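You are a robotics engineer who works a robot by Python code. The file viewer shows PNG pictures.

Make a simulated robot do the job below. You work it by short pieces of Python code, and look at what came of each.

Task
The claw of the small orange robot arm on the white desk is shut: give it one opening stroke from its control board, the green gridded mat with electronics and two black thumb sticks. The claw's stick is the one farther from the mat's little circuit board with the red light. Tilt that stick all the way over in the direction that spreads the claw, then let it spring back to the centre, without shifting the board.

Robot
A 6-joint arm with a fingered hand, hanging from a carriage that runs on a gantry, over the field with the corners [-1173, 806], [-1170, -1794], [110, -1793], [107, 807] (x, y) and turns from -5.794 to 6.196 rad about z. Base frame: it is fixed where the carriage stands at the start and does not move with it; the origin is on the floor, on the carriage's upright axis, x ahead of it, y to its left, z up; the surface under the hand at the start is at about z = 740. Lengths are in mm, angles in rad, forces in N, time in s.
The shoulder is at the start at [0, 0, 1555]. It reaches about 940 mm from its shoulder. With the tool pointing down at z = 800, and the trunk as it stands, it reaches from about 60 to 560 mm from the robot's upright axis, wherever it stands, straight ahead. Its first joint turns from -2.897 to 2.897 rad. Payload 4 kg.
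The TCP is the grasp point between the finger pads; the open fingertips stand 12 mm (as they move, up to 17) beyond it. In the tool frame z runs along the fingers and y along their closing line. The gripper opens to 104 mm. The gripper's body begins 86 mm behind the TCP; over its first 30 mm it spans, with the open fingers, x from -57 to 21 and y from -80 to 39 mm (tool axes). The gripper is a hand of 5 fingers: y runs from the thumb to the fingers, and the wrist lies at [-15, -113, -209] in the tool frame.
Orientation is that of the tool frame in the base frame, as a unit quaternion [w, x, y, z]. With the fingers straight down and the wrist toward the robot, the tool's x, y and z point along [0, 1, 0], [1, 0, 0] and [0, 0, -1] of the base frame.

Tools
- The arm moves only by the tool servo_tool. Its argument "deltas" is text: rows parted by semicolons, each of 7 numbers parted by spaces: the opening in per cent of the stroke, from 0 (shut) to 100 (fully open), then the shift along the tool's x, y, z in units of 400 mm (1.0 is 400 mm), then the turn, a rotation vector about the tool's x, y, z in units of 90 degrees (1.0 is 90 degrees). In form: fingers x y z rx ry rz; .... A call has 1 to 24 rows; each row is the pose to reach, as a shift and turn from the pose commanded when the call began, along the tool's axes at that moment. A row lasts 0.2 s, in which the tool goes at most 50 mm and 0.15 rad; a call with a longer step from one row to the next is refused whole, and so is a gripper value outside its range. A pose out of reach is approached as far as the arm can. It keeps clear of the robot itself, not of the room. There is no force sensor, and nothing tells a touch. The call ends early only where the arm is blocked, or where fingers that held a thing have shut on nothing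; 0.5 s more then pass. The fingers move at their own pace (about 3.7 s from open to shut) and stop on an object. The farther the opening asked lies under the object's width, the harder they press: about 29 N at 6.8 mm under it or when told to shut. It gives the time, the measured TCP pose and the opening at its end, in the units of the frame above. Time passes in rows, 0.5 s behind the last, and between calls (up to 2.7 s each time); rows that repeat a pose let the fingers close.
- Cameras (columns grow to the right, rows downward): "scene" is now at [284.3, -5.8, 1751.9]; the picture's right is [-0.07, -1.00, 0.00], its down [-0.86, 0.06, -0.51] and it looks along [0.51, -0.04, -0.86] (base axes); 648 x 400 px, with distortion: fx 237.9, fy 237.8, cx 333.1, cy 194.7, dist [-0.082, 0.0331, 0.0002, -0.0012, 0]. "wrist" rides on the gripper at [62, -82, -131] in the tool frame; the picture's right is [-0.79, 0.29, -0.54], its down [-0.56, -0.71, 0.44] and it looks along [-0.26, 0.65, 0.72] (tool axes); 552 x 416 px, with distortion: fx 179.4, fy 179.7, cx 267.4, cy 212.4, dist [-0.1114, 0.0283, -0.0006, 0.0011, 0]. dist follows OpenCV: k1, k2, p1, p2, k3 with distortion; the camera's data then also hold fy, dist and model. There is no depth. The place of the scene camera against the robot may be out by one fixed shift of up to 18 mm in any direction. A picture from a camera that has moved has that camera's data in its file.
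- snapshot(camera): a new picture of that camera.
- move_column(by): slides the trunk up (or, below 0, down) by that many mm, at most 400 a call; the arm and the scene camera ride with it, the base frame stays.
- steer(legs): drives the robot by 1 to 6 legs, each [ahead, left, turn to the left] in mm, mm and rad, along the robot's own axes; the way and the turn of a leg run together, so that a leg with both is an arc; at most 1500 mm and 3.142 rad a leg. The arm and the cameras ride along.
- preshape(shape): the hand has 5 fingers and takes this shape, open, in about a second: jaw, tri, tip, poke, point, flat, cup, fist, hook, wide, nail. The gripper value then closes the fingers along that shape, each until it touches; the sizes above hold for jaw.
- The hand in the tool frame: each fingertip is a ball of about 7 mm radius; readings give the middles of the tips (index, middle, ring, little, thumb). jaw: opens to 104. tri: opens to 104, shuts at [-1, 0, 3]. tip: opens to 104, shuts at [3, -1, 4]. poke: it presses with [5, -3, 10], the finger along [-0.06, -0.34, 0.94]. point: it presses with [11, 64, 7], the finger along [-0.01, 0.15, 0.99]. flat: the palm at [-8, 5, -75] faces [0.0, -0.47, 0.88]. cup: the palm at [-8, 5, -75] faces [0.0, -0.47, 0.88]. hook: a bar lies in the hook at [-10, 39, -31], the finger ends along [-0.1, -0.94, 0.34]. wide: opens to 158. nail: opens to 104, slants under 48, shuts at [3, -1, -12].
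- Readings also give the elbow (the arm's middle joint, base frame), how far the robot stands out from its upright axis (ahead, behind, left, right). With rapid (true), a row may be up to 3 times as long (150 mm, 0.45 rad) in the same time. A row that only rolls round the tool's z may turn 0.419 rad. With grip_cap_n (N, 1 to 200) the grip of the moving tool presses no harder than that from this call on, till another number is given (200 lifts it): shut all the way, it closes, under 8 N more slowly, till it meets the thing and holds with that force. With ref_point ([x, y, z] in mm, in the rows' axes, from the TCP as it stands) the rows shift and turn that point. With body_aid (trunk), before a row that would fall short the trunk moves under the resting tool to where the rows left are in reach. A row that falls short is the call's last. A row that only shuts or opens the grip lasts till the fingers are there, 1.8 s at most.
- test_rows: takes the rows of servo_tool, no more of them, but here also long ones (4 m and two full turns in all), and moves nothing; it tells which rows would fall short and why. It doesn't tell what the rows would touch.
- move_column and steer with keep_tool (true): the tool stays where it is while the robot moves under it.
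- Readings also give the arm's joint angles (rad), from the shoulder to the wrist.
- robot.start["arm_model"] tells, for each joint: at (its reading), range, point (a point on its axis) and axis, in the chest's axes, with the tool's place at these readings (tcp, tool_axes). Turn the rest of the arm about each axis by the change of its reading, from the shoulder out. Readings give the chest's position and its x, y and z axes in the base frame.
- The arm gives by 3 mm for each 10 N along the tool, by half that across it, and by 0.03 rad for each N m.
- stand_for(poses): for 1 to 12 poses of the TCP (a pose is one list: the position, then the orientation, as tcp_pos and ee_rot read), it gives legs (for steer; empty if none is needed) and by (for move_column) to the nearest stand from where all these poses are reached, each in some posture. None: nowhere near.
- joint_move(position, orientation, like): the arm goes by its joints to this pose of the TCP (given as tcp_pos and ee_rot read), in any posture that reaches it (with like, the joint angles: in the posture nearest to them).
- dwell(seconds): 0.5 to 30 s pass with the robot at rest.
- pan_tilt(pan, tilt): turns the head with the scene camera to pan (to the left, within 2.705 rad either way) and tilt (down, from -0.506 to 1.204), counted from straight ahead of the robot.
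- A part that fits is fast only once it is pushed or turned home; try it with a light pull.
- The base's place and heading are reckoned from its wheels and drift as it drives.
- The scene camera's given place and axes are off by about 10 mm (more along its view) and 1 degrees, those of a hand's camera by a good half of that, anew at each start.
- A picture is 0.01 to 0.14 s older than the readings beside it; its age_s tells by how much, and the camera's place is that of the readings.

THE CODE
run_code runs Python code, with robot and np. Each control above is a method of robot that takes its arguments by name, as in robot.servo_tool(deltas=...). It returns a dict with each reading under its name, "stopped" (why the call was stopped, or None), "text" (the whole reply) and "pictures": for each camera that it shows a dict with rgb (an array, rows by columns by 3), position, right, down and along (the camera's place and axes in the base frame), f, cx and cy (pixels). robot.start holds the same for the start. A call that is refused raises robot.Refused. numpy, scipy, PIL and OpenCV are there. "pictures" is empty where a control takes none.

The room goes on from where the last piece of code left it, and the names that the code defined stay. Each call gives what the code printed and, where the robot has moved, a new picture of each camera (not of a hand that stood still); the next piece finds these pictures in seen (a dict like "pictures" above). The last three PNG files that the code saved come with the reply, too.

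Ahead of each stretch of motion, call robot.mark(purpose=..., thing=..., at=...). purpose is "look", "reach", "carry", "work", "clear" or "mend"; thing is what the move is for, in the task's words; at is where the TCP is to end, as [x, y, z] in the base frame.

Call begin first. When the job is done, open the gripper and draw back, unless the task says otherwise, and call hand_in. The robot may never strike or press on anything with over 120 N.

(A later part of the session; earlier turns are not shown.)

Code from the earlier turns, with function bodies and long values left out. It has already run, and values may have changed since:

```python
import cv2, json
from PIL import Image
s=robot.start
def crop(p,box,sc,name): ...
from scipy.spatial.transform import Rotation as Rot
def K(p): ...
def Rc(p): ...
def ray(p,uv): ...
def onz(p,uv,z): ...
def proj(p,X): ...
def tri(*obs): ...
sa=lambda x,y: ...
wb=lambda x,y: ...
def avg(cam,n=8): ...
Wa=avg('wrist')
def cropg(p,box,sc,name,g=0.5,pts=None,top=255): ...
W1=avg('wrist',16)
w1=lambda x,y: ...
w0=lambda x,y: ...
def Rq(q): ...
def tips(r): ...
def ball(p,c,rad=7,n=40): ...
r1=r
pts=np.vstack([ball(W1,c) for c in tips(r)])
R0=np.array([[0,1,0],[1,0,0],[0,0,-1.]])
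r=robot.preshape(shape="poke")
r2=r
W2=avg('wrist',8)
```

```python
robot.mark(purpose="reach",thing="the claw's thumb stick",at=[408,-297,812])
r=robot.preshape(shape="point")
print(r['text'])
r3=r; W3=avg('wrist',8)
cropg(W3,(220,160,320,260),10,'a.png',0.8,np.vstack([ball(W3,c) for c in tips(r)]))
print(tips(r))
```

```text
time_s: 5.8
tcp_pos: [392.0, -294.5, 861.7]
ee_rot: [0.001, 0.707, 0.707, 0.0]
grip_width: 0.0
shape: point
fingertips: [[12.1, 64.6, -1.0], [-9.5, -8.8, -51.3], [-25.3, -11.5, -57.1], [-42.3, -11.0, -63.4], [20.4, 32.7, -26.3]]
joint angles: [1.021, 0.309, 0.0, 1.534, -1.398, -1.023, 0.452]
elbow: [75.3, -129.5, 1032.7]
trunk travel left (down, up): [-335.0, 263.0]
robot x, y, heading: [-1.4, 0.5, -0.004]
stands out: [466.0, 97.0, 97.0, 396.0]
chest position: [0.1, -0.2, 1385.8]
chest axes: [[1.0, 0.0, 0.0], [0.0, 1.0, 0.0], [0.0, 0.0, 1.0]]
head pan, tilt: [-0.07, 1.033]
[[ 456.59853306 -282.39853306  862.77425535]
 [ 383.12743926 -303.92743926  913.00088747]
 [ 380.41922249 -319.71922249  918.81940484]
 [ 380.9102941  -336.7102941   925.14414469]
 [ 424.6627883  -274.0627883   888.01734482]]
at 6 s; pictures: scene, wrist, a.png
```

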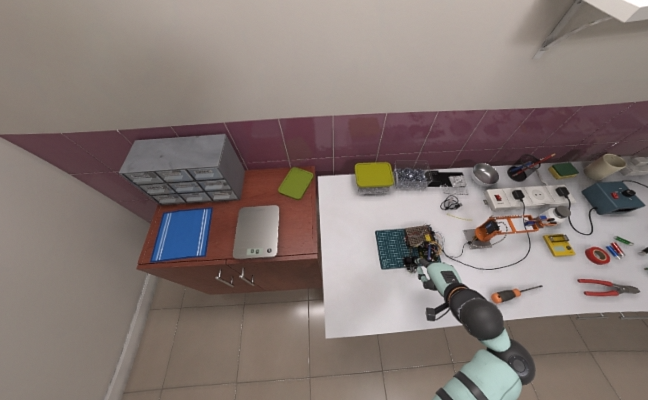

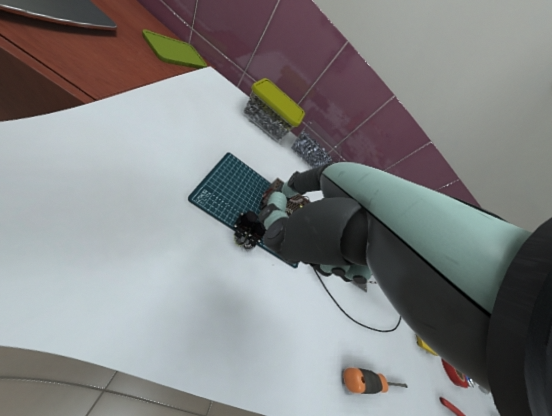

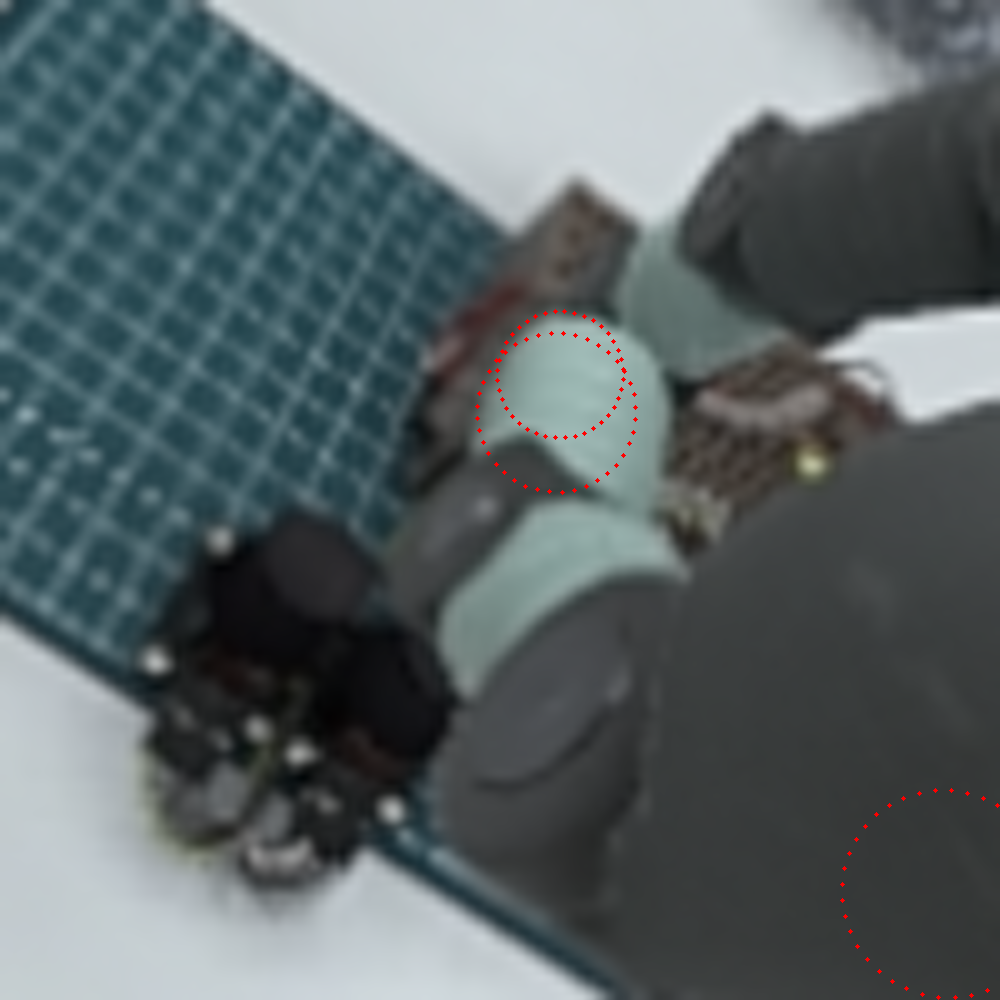

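```python
robot.mark(purpose="reach",thing="the claw's thumb stick",at=[405,-297,815])
r=robot.preshape(shape="tip")
print(r['text'])
r4=r; W4=avg('wrist',8)
cropg(W4,(220,160,320,260),10,'a.png',0.8,np.vstack([ball(W4,c) for c in tips(r)]))
print(tips(r))
```

```text
time_s: 6.7
tcp_pos: [392.0, -294.5, 861.6]
ee_rot: [0.001, 0.707, 0.707, 0.0]
grip_width: 96.7
shape: tip
fingertips: [[10.0, 54.7, 4.4], [-10.3, -3.8, -47.2], [-25.7, -8.6, -56.0], [-41.3, -10.0, -62.5], [1.1, -56.7, 3.0]]
joint angles: [1.021, 0.309, 0.0, 1.532, -1.398, -1.023, 0.452]
elbow: [75.3, -129.5, 1032.7]
trunk travel left (down, up): [-335.0, 263.0]
robot x, y, heading: [-1.4, 0.5, -0.004]
stands out: [456.0, 97.0, 97.0, 396.0]
chest position: [0.1, -0.2, 1385.8]
chest axes: [[1.0, 0.0, 0.0], [0.0, 1.0, 0.0], [0.0, 0.0, 1.0]]
head pan, tilt: [-0.07, 1.033]
[[ 446.70617876 -284.50617876  857.26323363]
 [ 388.1332326  -304.7332326   908.80909934]
 [ 383.32077505 -320.12077505  917.62407465]
 [ 381.91156708 -335.71156708  924.14414649]
 [ 335.30430109 -293.40430109  858.51825219]]
at 7 s; pictures: scene, wrist, a.png
```

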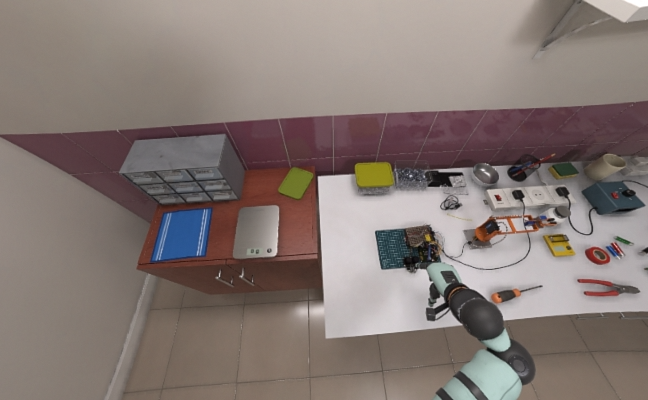

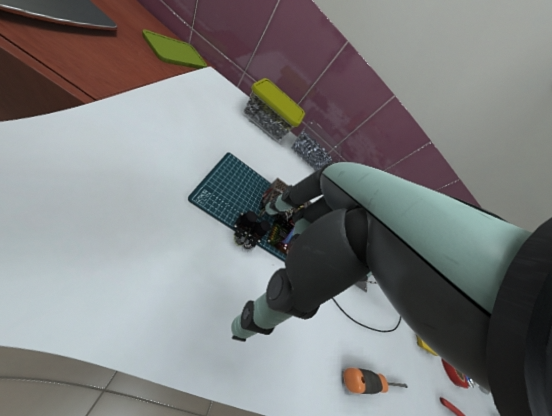

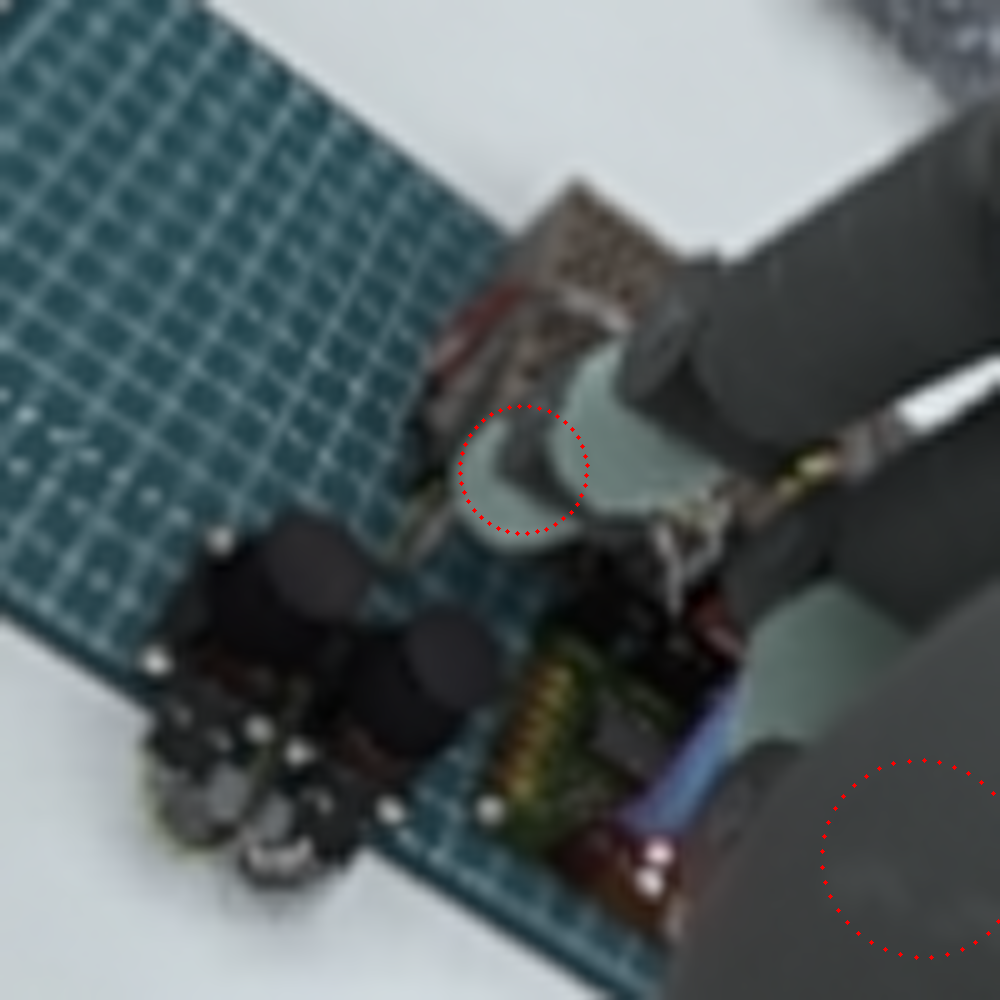

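```python
cmd=np.array([392.,-294.8,861.9])
log=[]
def path(pts,g=100):
    global cmd,r
    rows=[]
    for i,p in enumerate(pts):
        d=R0.T@(np.array(p,float)-cmd)/400
        rows.append("%.1f %.6f %.6f %.6f 0 0 0"%(g[i] if hasattr(g,'__len__') else g,*d))
    r=robot.servo_tool(deltas="; ".join(rows)); cmd=np.array(pts[-1],float)
    print('stopped',r['stopped'],'t',r['time_s'],'tcp',r['tcp_pos'],r['ee_rot'],'cmd',cmd.round(1),'index',r['fingertips'][0],tips(r)[0].round(1))
    return r
def line(to,n):
    s=np.linspace(0,1,n+1)[1:]; s=.5*s+.5*(3*s**2-2*s**3)
    return [cmd+(np.array(to,float)-cmd)*k for k in s]
robot.mark(purpose="reach",thing="the claw's thumb stick",at=[438,-297,816])
path(line([438,-297,816],5))
r5=r;W5=avg('wrist',16)
cropg(W5,(220,180,300,270),12,'a.png',0.6,ball(W5,tips(r)[0]),top=170)
```

```text
stopped None t 8.7 tcp [437.7, -296.5, 816.9] [0.0, 0.707, 0.707, -0.001] cmd [ 438. -297.  816.] index [10.0, 54.7, 4.4] [ 492.4 -286.5  812.4]
at 9 s; pictures: scene, wrist, a.png
```

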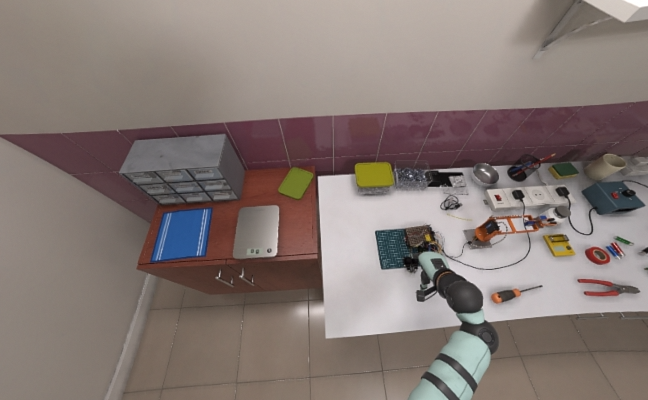

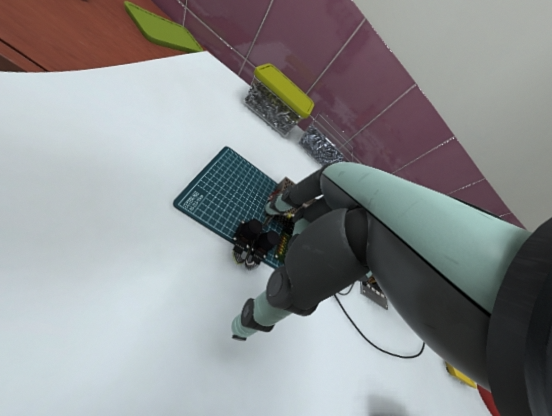

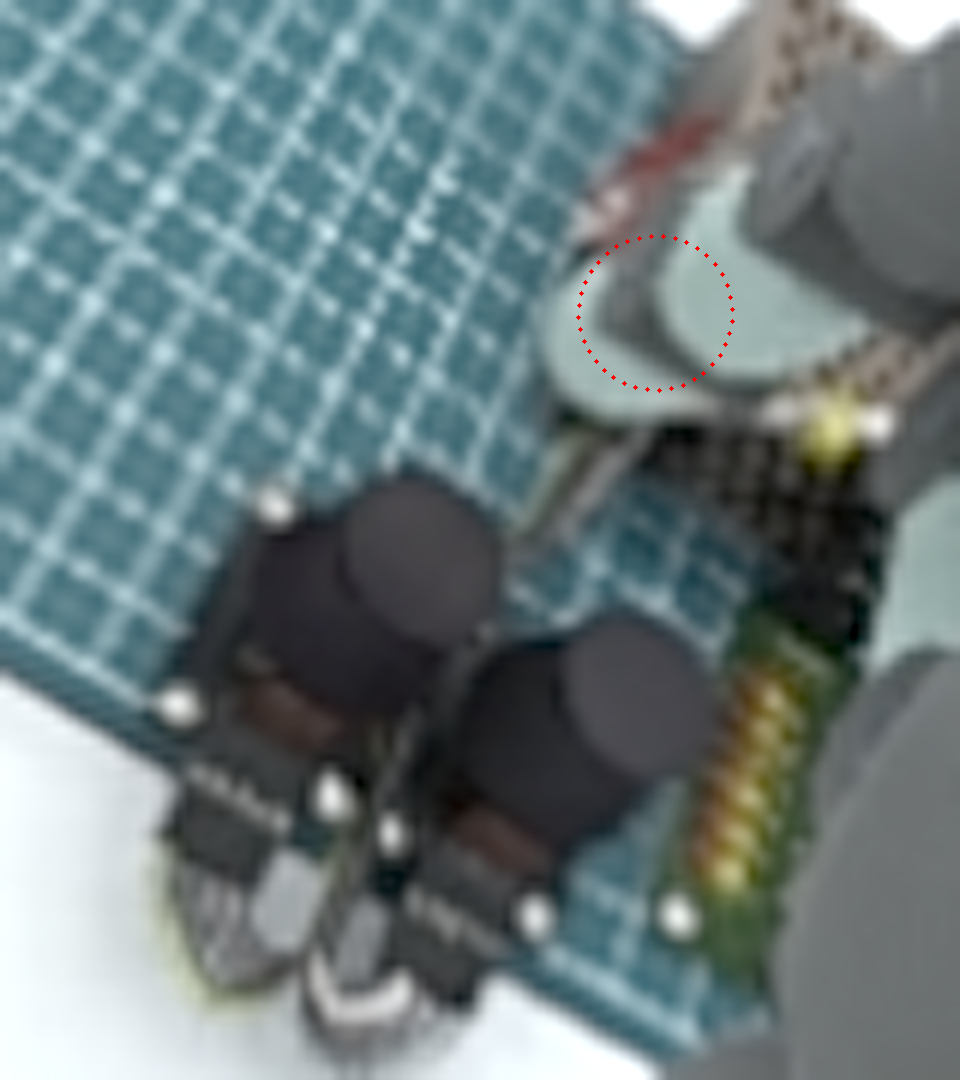

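```python
views=[(Wa,s),(W1,r1),(W2,r2),(W3,r3),(W4,r4),(W5,r5)]
ts=[];Rs=[]
for p,rr in views:
    Rt=Rq(rr['ee_rot']); t=Rt.T@(p['position']-np.array(rr['tcp_pos'])); ts.append(t); Rs.append(Rt.T@Rc(p))
    print(t.round(1),Rot.from_matrix(Rt.T@Rc(p)).as_rotvec().round(4),p['position'])
tE=np.mean(ts,0);RE=Rot.from_matrix(np.array(Rs)).mean().as_matrix();print(tE,RE)
def mk(p,tcp,t=None,Rr=None):
    q=dict(p);t=tE if t is None else t;Rr=RE if Rr is None else Rr
    q['position']=np.array(tcp)+R0@t;M=R0@Rr;q['right'],q['down'],q['along']=M.T;return q
def rect(p,z,x0=430,x1=630,y0=-170,y1=-370,sc=3):
    xs=x1-(np.arange(int((x1-x0)*sc))+.5)/sc; ys=y0-(np.arange(int((y0-y1)*sc))+.5)/sc
    X,Y=np.meshgrid(xs,ys,indexing='ij')
    uv=proj(p,np.c_[X.ravel(),Y.ravel(),np.full(X.size,z)]).reshape(*X.shape,2).astype(np.float32)
    return cv2.remap(np.asarray(p['rgb'],np.float32),uv[...,0],uv[...,1],cv2.INTER_CUBIC)
V=[mk(Wa,[392,-295,1032]),mk(W4,[392,-294.8,861.9]),mk(W5,[438,-297,816.3])]
Image.fromarray((np.clip(np.hstack([rect(v,747) for v in V])/200,0,1)**.7*255).astype(np.uint8)).save('a.png')
```

```text
[  62.5  -80.4 -130.5] [-0.6082  0.8278  2.4604] [ 311.4 -232.3 1162.4]
[  60.3  -79.1 -132.2] [-0.6068  0.829   2.4576] [ 313.1 -234.2  994.1]
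[  60.2  -79.1 -132.2] [-0.6064  0.8289  2.4574] [ 312.9 -233.9  993.8]
[  60.4  -78.8 -132.2] [-0.6075  0.8264  2.4574] [ 313.  -233.9  993.7]
[  60.4  -78.8 -132.3] [-0.6072  0.8263  2.4572] [ 313.  -233.9  993.7]
[  61.8  -79.6 -129.5] [-0.6087  0.829   2.459 ] [ 358.3 -234.5  946.4]
[  60.95187929  -79.30414643 -131.46900313] [[-0.78994531 -0.55789617 -0.25443715]
 [ 0.29029918 -0.70576927  0.64623225]
 [-0.54010442  0.43662524  0.71947593]]
at 9 s; pictures: a.png
```

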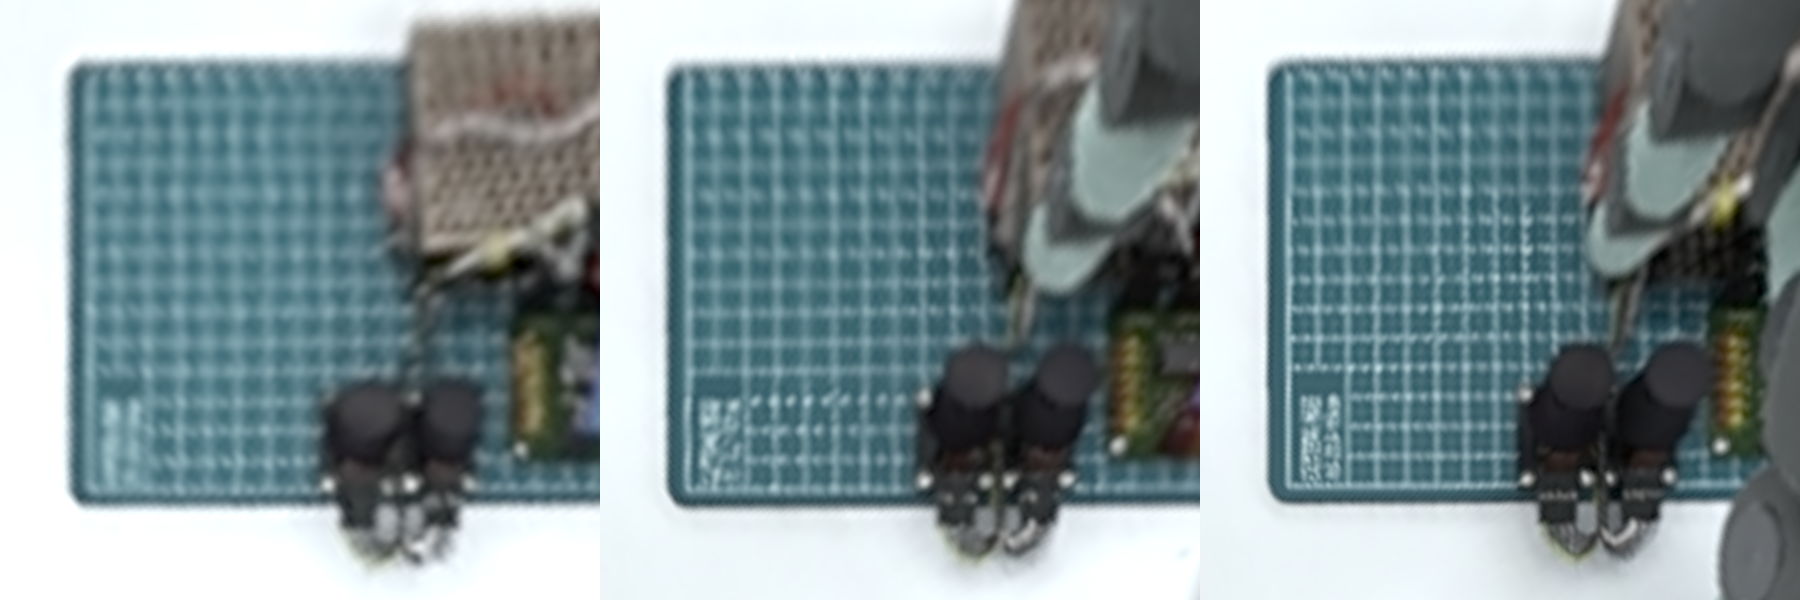

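```python
from scipy.optimize import minimize,least_squares
from scipy.ndimage import map_coordinates,gaussian_filter
# grid model: x=467.5+10 i, y=-200.3-10 j on z=745
ZM=745.
G=[]
for i in range(0,13):
    for y in np.arange(-203,-296,-1.):
        x=467.5+10*i
        if (i<5 and y>-224) or (i<6 and y<-268): continue
        G.append([x,y,ZM])
for j in range(1,10):
    for x in np.arange(470,598,1.):
        y=-200.3-10*j
        if (x<510 and j<3) or (x<522 and j>6): continue
        G.append([x,y,ZM])
G=np.array(G)
def pert(p,v):
    q=dict(p); c=np.array([530,-250,ZM]); dR=Rot.from_rotvec(np.array(v[3:6])/100).as_matrix()
    q['position']=c+dR@(p['position']-c)+v[:3]; q['right'],q['down'],q['along']=(dR@Rc(p)).T; return q
def fitgrid(p,rot=True,init=(0,0,0)):
    g=np.asarray(p['rgb'],float).mean(2); g=np.minimum(g,150); g=gaussian_filter(g,.5)-gaussian_filter(g,2.0)
    from scipy.ndimage import spline_filter
    g=spline_filter(g)
    def f(v):
        v=np.r_[v,np.zeros(6-len(v))]
        uv=proj(pert(p,v),G); return -map_coordinates(g,[uv[:,1],uv[:,0]],order=3,prefilter=False).mean()
    o=minimize(f,np.array(init,float),method='BFGS')
    if rot: o=minimize(f,np.r_[o.x,0,0,0],method='BFGS')
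    v=np.r_[o.x,np.zeros(6-len(o.x))];q=pert(p,v)
    print('dpos',(q['position']-p['position']).round(2),'rot',v[3:].round(2),round(o.fun,2)); return q
F3=[fitgrid(v,False) for v in V]
F=[fitgrid(v) for v in V]
Image.fromarray((np.clip(np.hstack([rect(v,ZM) for v in F])/200,0,1)**.7*255).astype(np.uint8)).save('a.png')
cL=[(198+435/24-.5,235+335/24-.5),(220+316/10-.5,160+567/10-.5),(220+422/12-.5,180+556/12-.5)]
cR=[(198+670/24-.5,235+465/24-.5),(220+455/10-.5,160+657/10-.5),(220+640/12-.5,180+695/12-.5)]
for FF in (V,F3,F):
    print(tri(*zip(FF,cL)),tri(*zip(FF,cR)))
```

```text
dpos [-0.87 -0.92  2.72] rot [0. 0. 0.] -7.62
dpos [-2.22 -1.81  2.48] rot [0. 0. 0.] -11.14
dpos [-2.39 -1.4   1.18] rot [0. 0. 0.] -16.2
dpos [-0.99  6.75  1.99] rot [-1.38 -0.1  -0.84] -7.71
dpos [-3.24 -1.88 -0.13] rot [ 0.35 -0.76 -0.38] -11.24
dpos [-2.9  -1.73  0.04] rot [ 0.43 -0.44 -0.32] -16.34
(array([ 478.4, -287.2,  781. ]), [1.0, 0.5, 1.1]) (array([ 478.6, -313.2,  782. ]), [0.3, 0.6, 0.7])
(array([ 479.2, -289.5,  778.9]), [0.2, 0.3, 0.5]) (array([ 478.8, -315.7,  780.7]), [0.7, 0.5, 0.1])
(array([ 479.2, -289.2,  778.2]), [0.3, 0.5, 0.3]) (array([ 478.9, -315.5,  779.6]), [1.1, 0.7, 0.5])
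at 9 s; pictures: a.png
```

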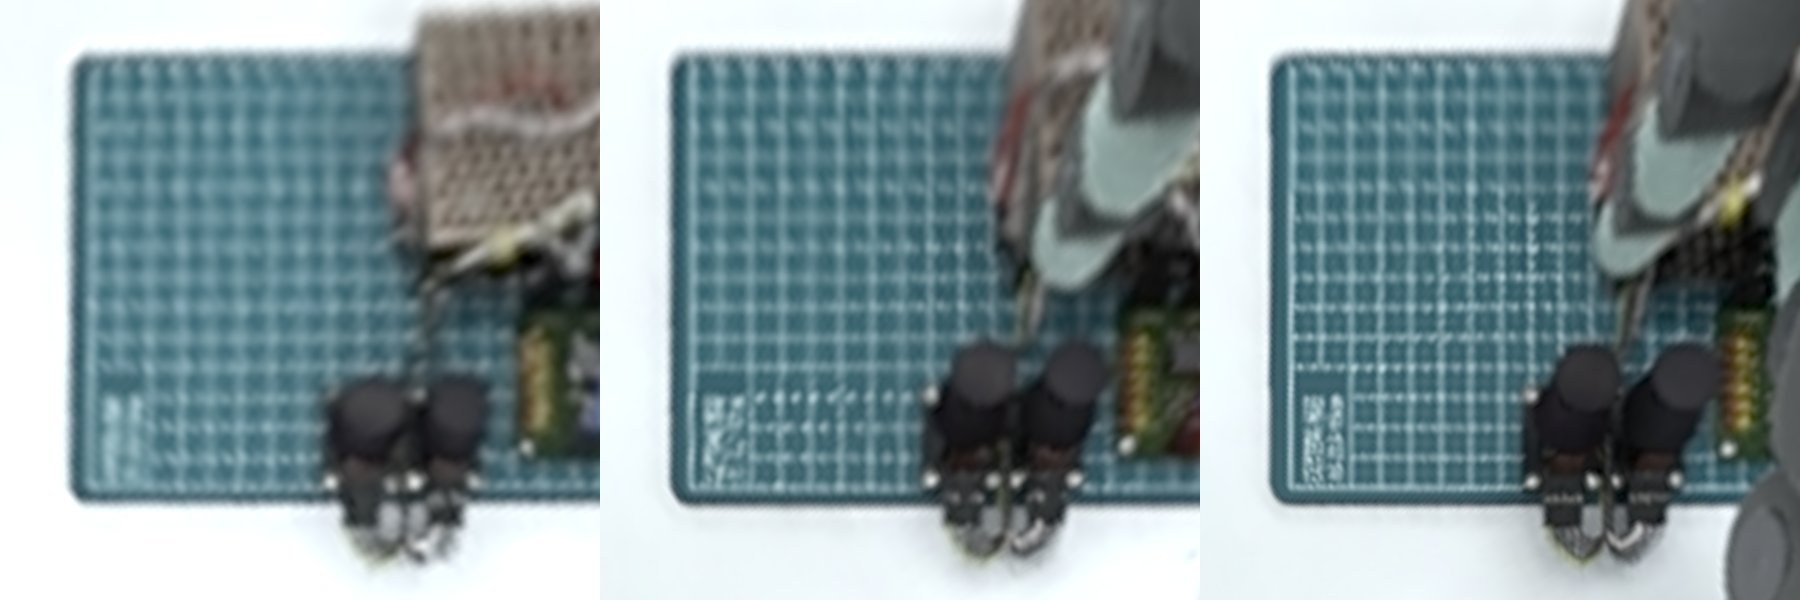

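```python
def circ(c,rad,n=40,Rm=np.eye(3)):
    t=np.linspace(0,2*np.pi,n,endpoint=False); return np.array(c)+(rad*np.c_[np.cos(t),np.sin(t),0*t])@Rm.T
p=F[2]
pts=[]
for c in (cL[2],cR[2]):
    C=onz(p,c,778.5);print(C)
    pts+= [proj(p,circ(C,8.7)),proj(p,circ(C-[0,0,16],11.5))]
cropg(p,(228,212,288,262),18,'a.png',0.7,np.vstack(pts),top=90)
cropg(p,(228,212,288,262),18,'b.png',0.8,None,top=70)
Sref=avg('scene',16)
cropg(Sref,(455,195,580,260),11,'c.png',0.9)
```

```text
[ 479.25464954 -288.94954847  778.5       ]
[ 479.74934239 -316.48575277  778.5       ]
at 9 s; pictures: a.png, b.png, c.png
```

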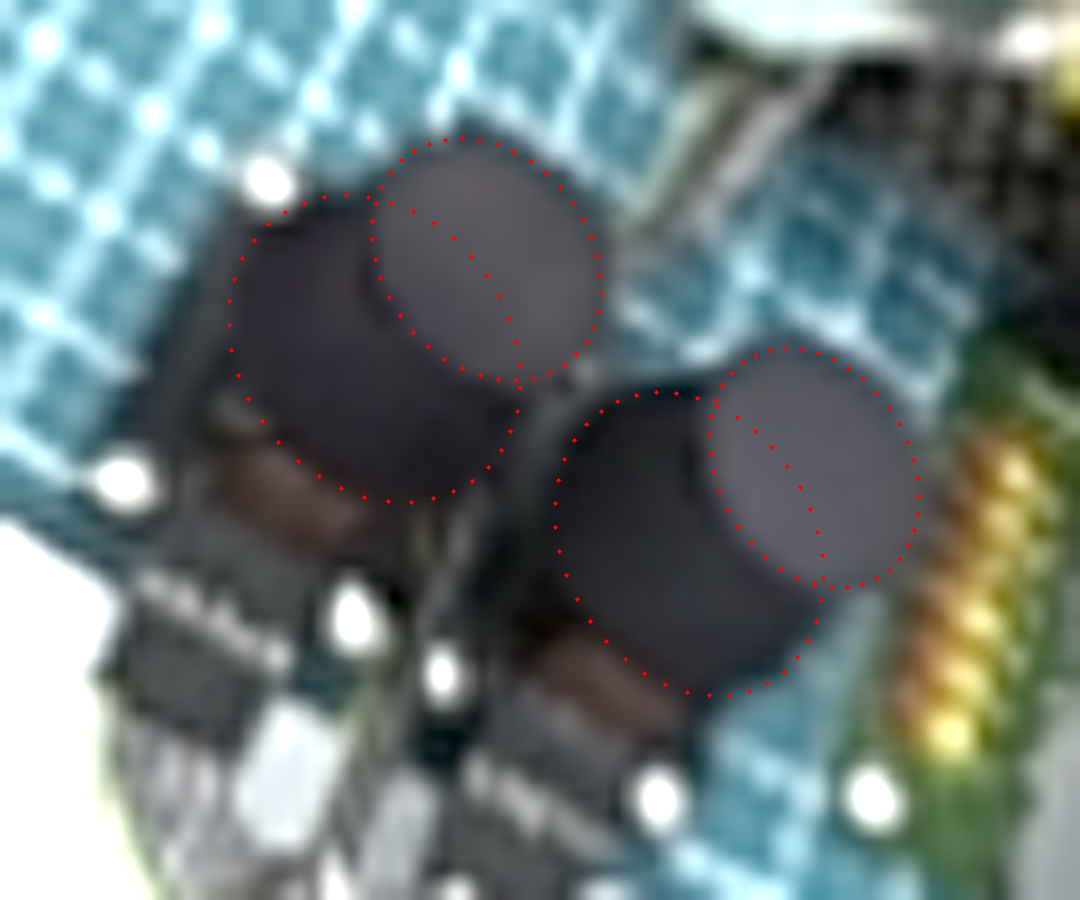

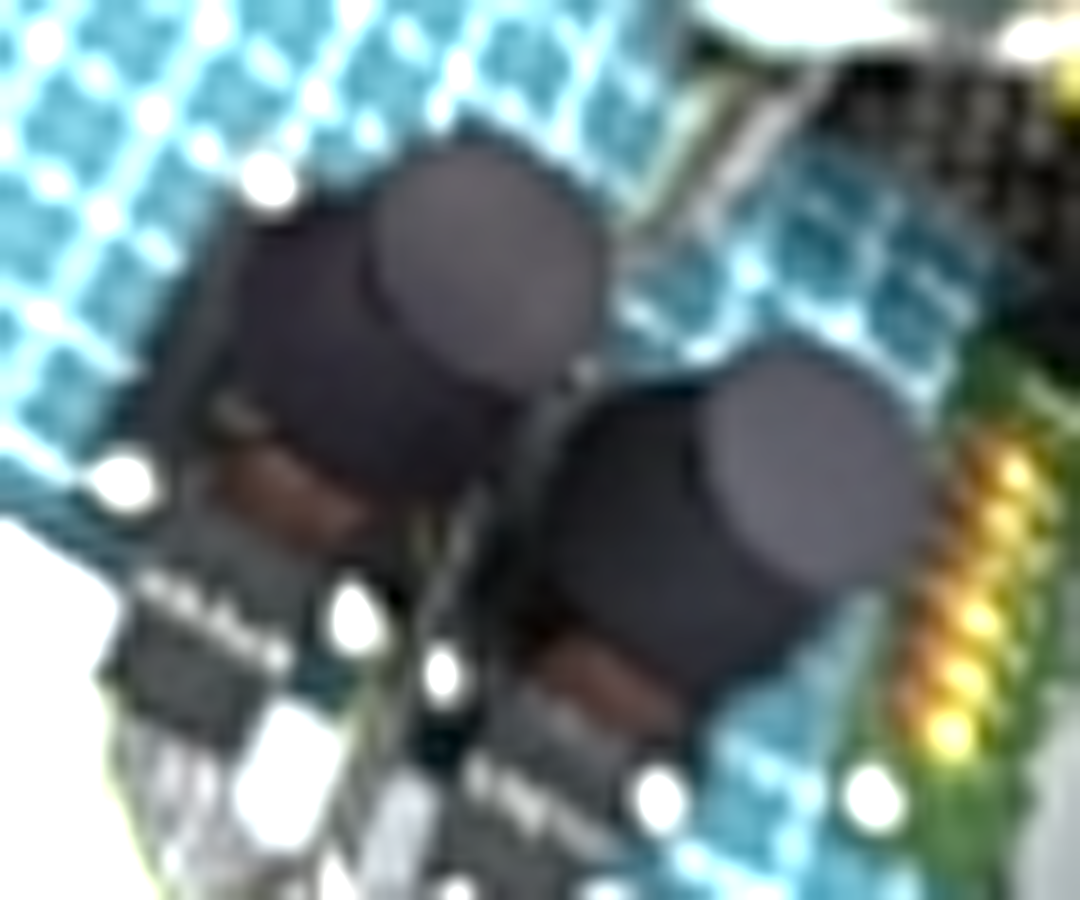

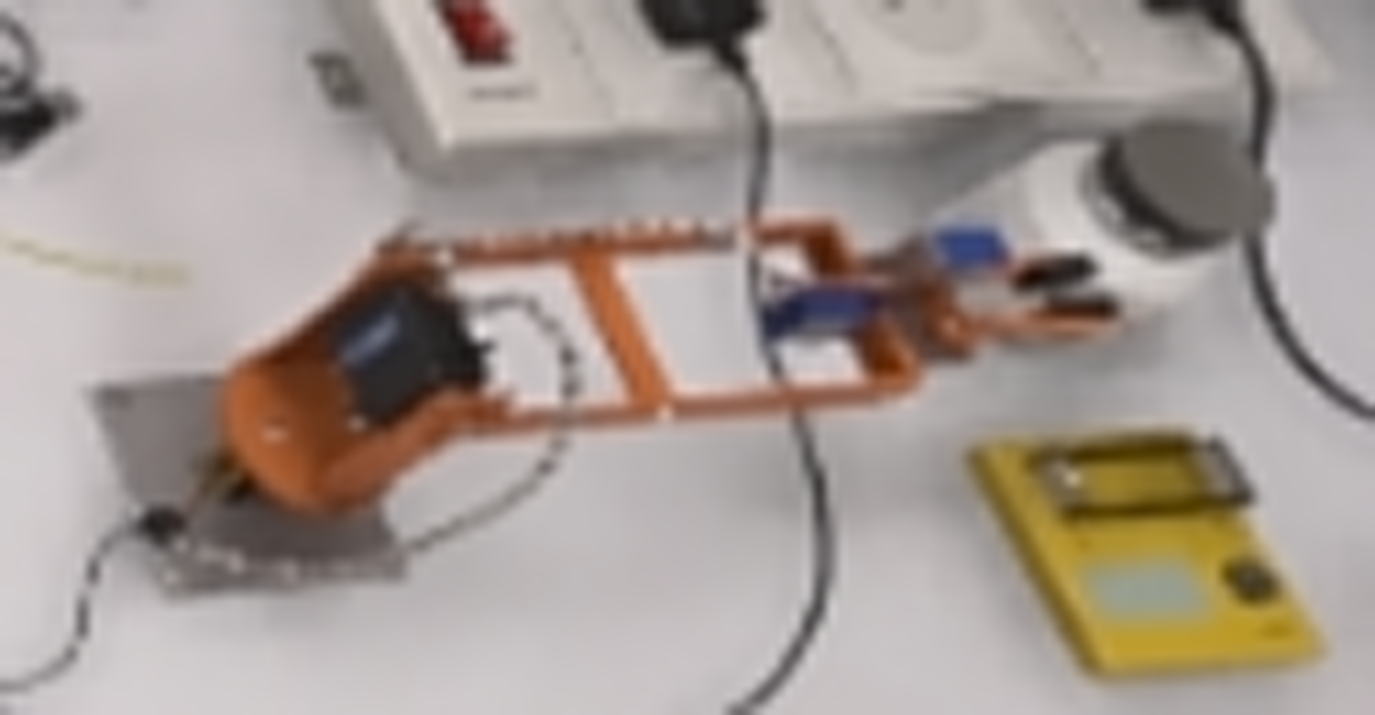

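```python
CAP=np.array([479.25,-289.0,778.5])
TIPUV=(271.2,208.3);RNG=197.5
def fing(p,rng=None):
    o,d=ray(p,TIPUV);return o+d*(rng or RNG)
print(fing(F[2]),fing(F3[2]),fing(F[1]),cmd+R0@np.array([10,54.7,4.4]),ray(F[2],TIPUV)[1])
cropg(F[2],(250,185,300,235),18,'a.png',0.7,ball(F[2],fing(F[2])),top=200)
cropg(Sref,(395,240,445,285),20,'b.png',0.6,np.vstack([proj(Sref,circ(CAP,8.7)),ball(Sref,tips(r)[0])]),top=200)
print(Sref['position'],r['text'])
```

```text
[ 488.18948104 -288.62959294  810.35981518] [ 488.26689516 -288.46727329  811.14419993] [ 442.27020742 -286.76522191  856.26877625] [ 492.7 -287.   811.6] [ 0.67035856 -0.25746566 -0.69593882]
[ 284.3   -5.8 1582.1] time_s: 8.7
tcp_pos: [437.7, -296.5, 816.9]
ee_rot: [0.0, 0.707, 0.707, -0.001]
grip_width: 102.0
shape: tip
fingertips: [[10.0, 54.7, 4.4], [-10.3, -3.8, -47.2], [-26.2, -7.4, -55.4], [-41.8, -9.9, -62.5], [-0.3, -59.6, 1.9]]
joint angles: [0.909, 0.325, 0.0, 1.323, -0.998, -0.97, 0.108]
elbow: [93.7, -122.5, 1041.4]
joints allow a turn about the tool's z of: [1.745, -0.873]
trunk travel left (down, up): [-335.0, 263.0]
robot x, y, heading: [-1.4, 0.5, -0.004]
stands out: [502.0, 99.0, 99.0, 362.0]
chest position: [-0.0, -0.2, 1385.8]
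chest axes: [[1.0, 0.0, -0.0001], [0.0, 1.0, 0.0], [0.0001, 0.0, 1.0]]
head pan, tilt: [-0.07, 1.033]
at 9 s; pictures: a.png, b.png
```

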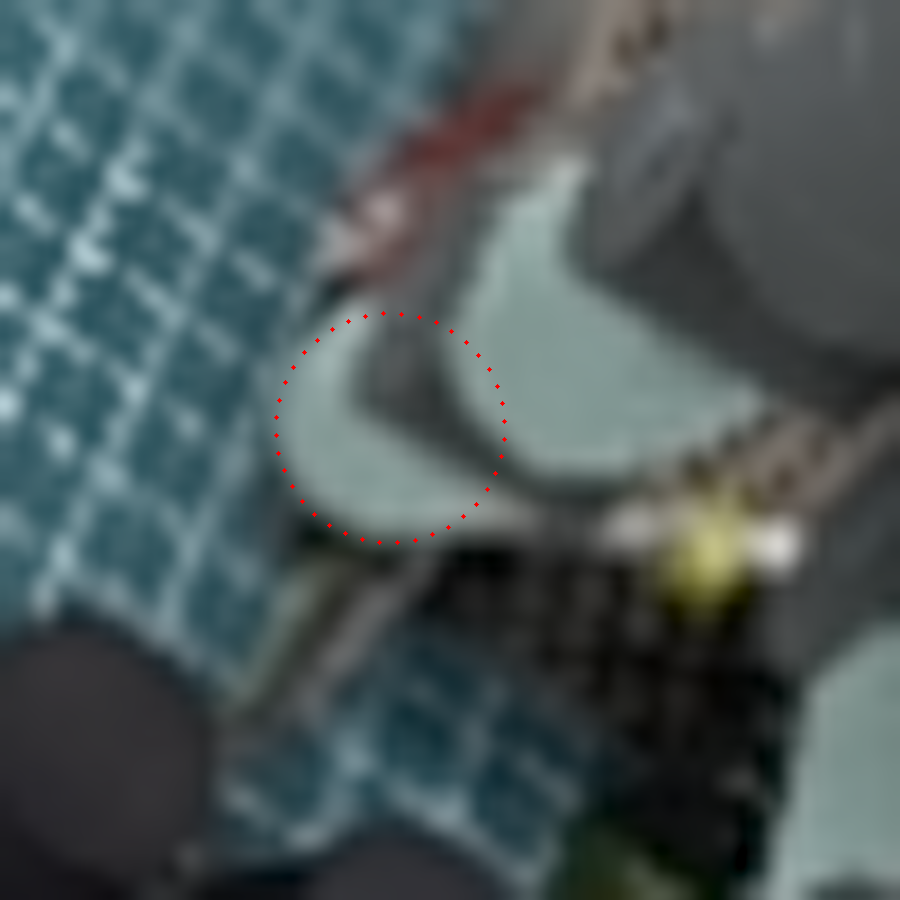

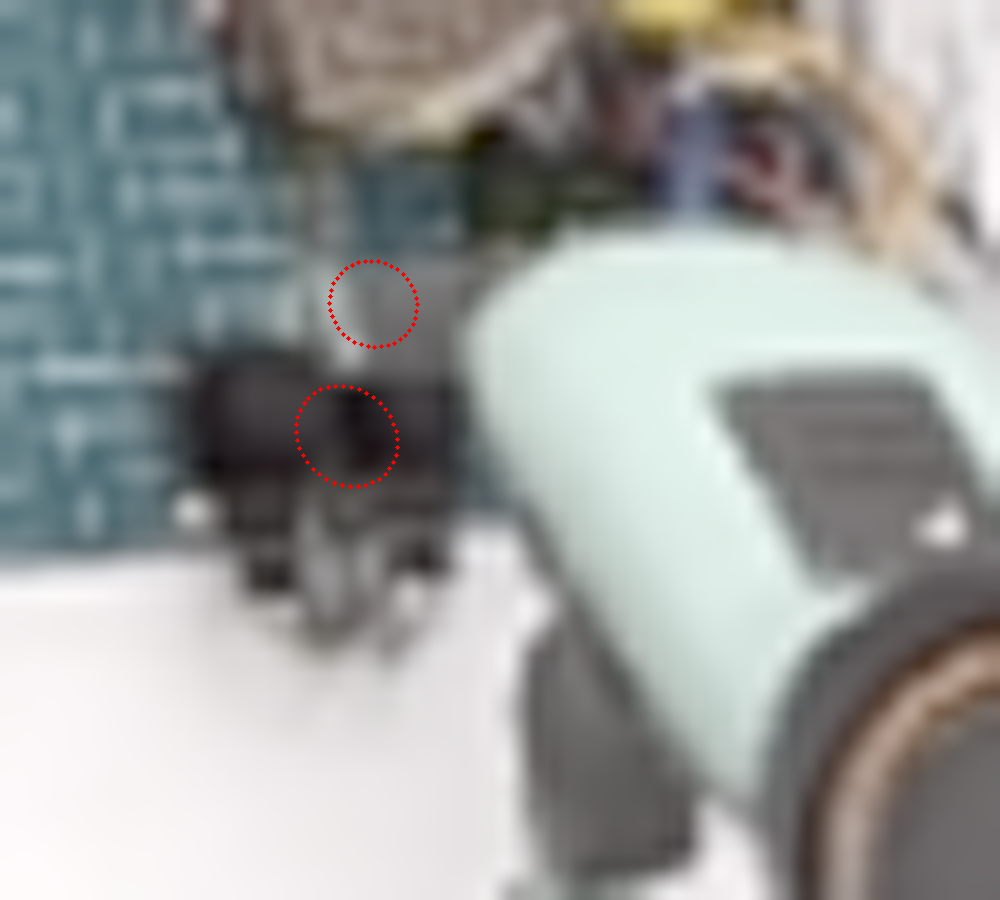

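```python
def bez(ctrl,n):
    P_=[cmd.copy()]+[np.array(c,float) for c in ctrl];out=[]
    for t in np.linspace(0,1,n+1)[1:]:
        t=.5*t+.5*(3*t*t-2*t**3);Q=P_
        while len(Q)>1: Q=[a+(b-a)*t for a,b in zip(Q,Q[1:])]
        out.append(Q[0])
    return out
cmd5=cmd.copy();Fref=F[2]
Gall=G.copy()
def look(tag='',n=10):
    global G
    W=avg('wrist',n);S=avg('scene',n)
    q=dict(Fref);q['rgb']=W['rgb'];q['position']=Fref['position']+cmd-cmd5
    uv=proj(q,Gall);G=Gall[(uv[:,0]<261)|(uv[:,1]<180)]
    q=fitgrid(q,False)
    print('finger in grid frame',fing(q).round(1))
    box=(235,178,305,248)
    a=cropg(q,box,11,None,0.7,None,top=110)
    b=cropg(q,box,11,None,0.7,np.vstack([proj(q,circ(CAP,8.7)),proj(q,circ(CAP+[.5,-27.5,0],8.7)),ball(q,fing(q))]),top=110)
    Image.fromarray(np.hstack([a,b])).save('a.png')
    box=(365,200,575,285)
    D=dict(S);k=Sref['rgb'][150:200,330:600].mean()/S['rgb'][150:200,330:600].mean();D['rgb']=128+3*(S['rgb']*k-Sref['rgb'])
    Image.fromarray(np.vstack([cropg(S,box,7,None,.9),cropg(D,box,7,None,1)])).save('b.png')
    log.append(dict(tag=tag,cmd=cmd.copy(),W=q,S=S,r=r));return q,S
robot.mark(purpose="reach",thing="the claw's thumb stick",at=[450.5,-297.4,783])
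path(bez([[452,-297.4,810],[450.5,-297.4,783]],6))
q,S=look('behind')
```

```text
stopped None t 10.4 tcp [451.7, -297.6, 783.3] [0.001, 0.707, 0.707, 0.0] cmd [ 450.5 -297.4  783. ] index [10.0, 54.7, 4.4] [ 506.4 -287.6  779. ]
dpos [ 0.71 -0.69  0.06] rot [0. 0. 0.] -19.4
finger in grid frame [ 501.4 -289.7  777.4]
at 10 s; pictures: scene, wrist, a.png, b.png
```

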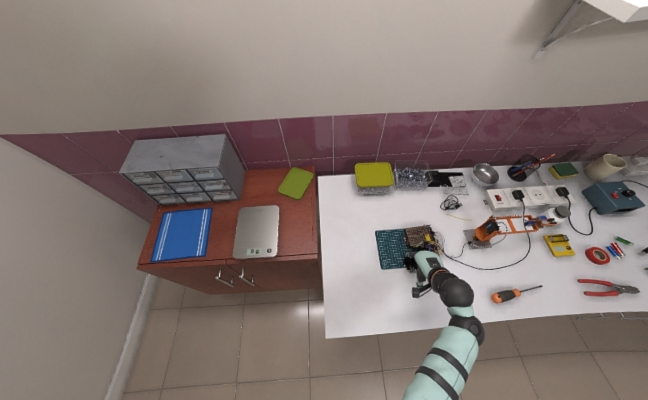

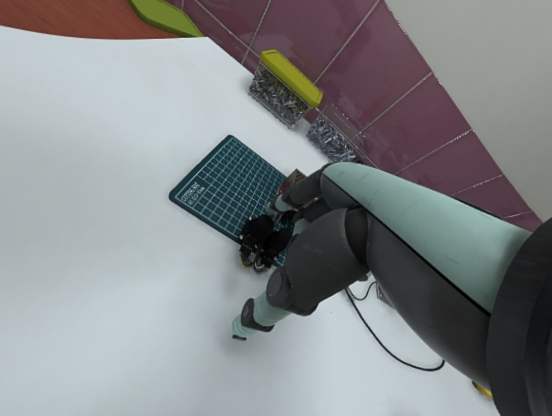

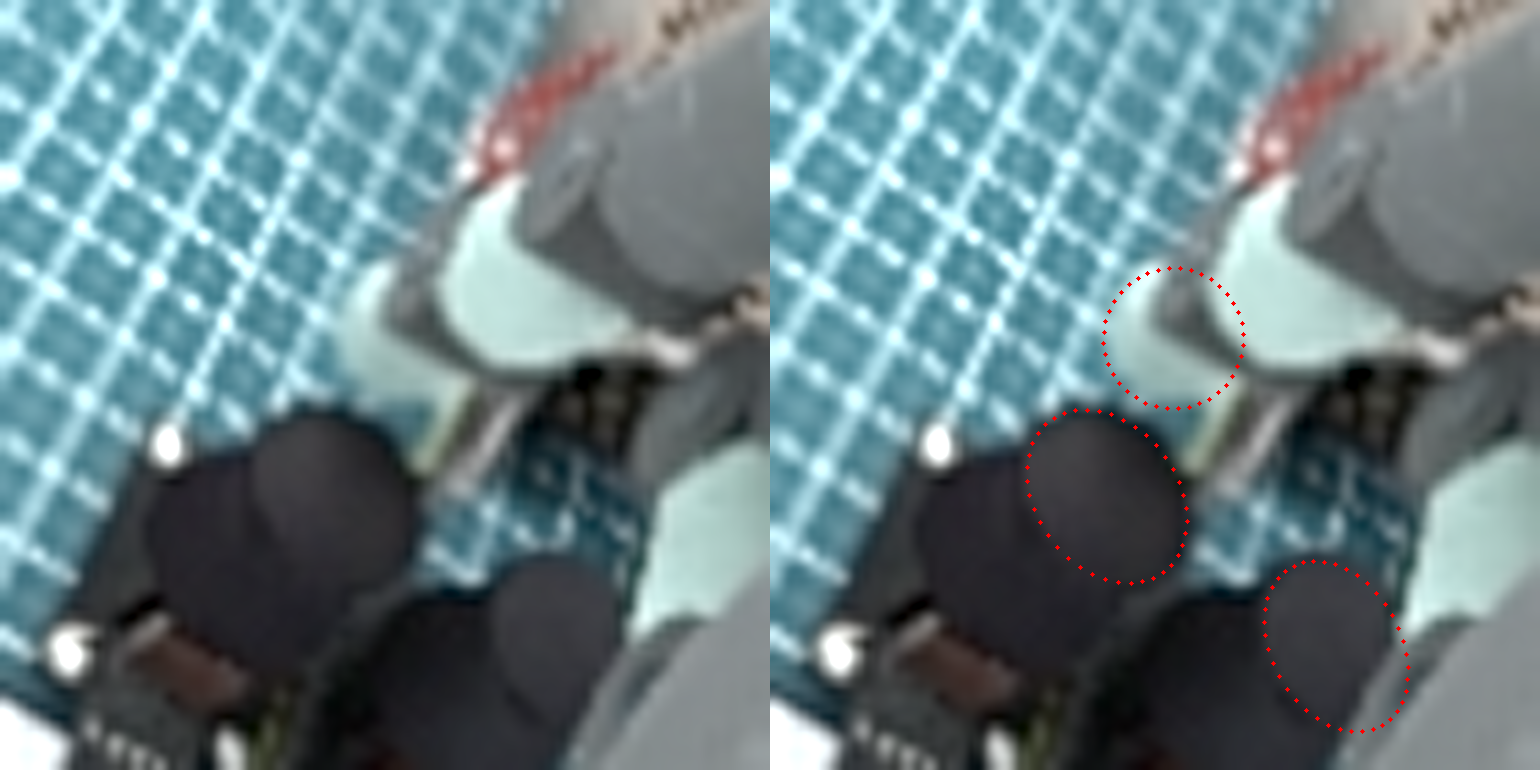

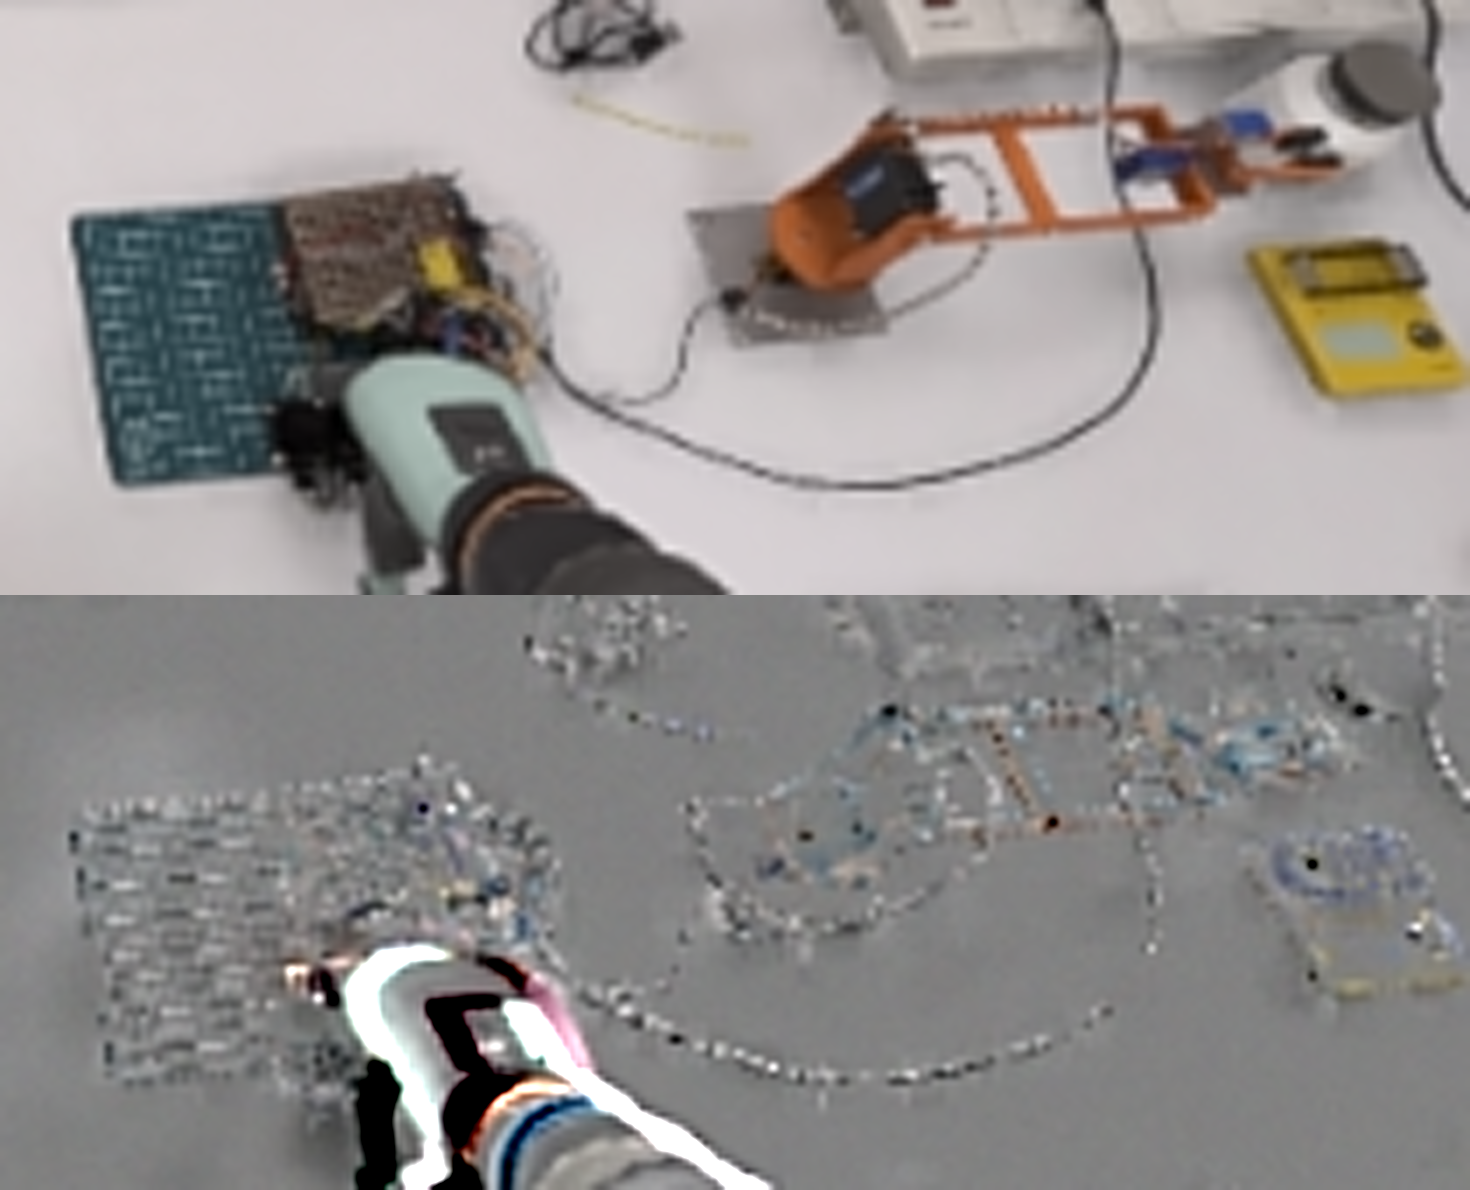

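```python
robot.mark(purpose="work",thing="the claw's thumb stick",at=[440.5,-296.9,782.5])
path(line([440.5,-296.9,782.5],4))
q,S=look('pull1')
```

```text
stopped None t 11.6 tcp [441.8, -298.7, 782.8] [0.001, 0.707, 0.707, -0.001] cmd [ 440.5 -296.9  782.5] index [11.1, 59.0, 3.2] [ 500.8 -287.6  779.6]
dpos [ 0.52 -0.49  0.83] rot [0. 0. 0.] -17.56
finger in grid frame [ 491.2 -289.   777.7]
at 13 s; pictures: scene, wrist, a.png, b.png
```

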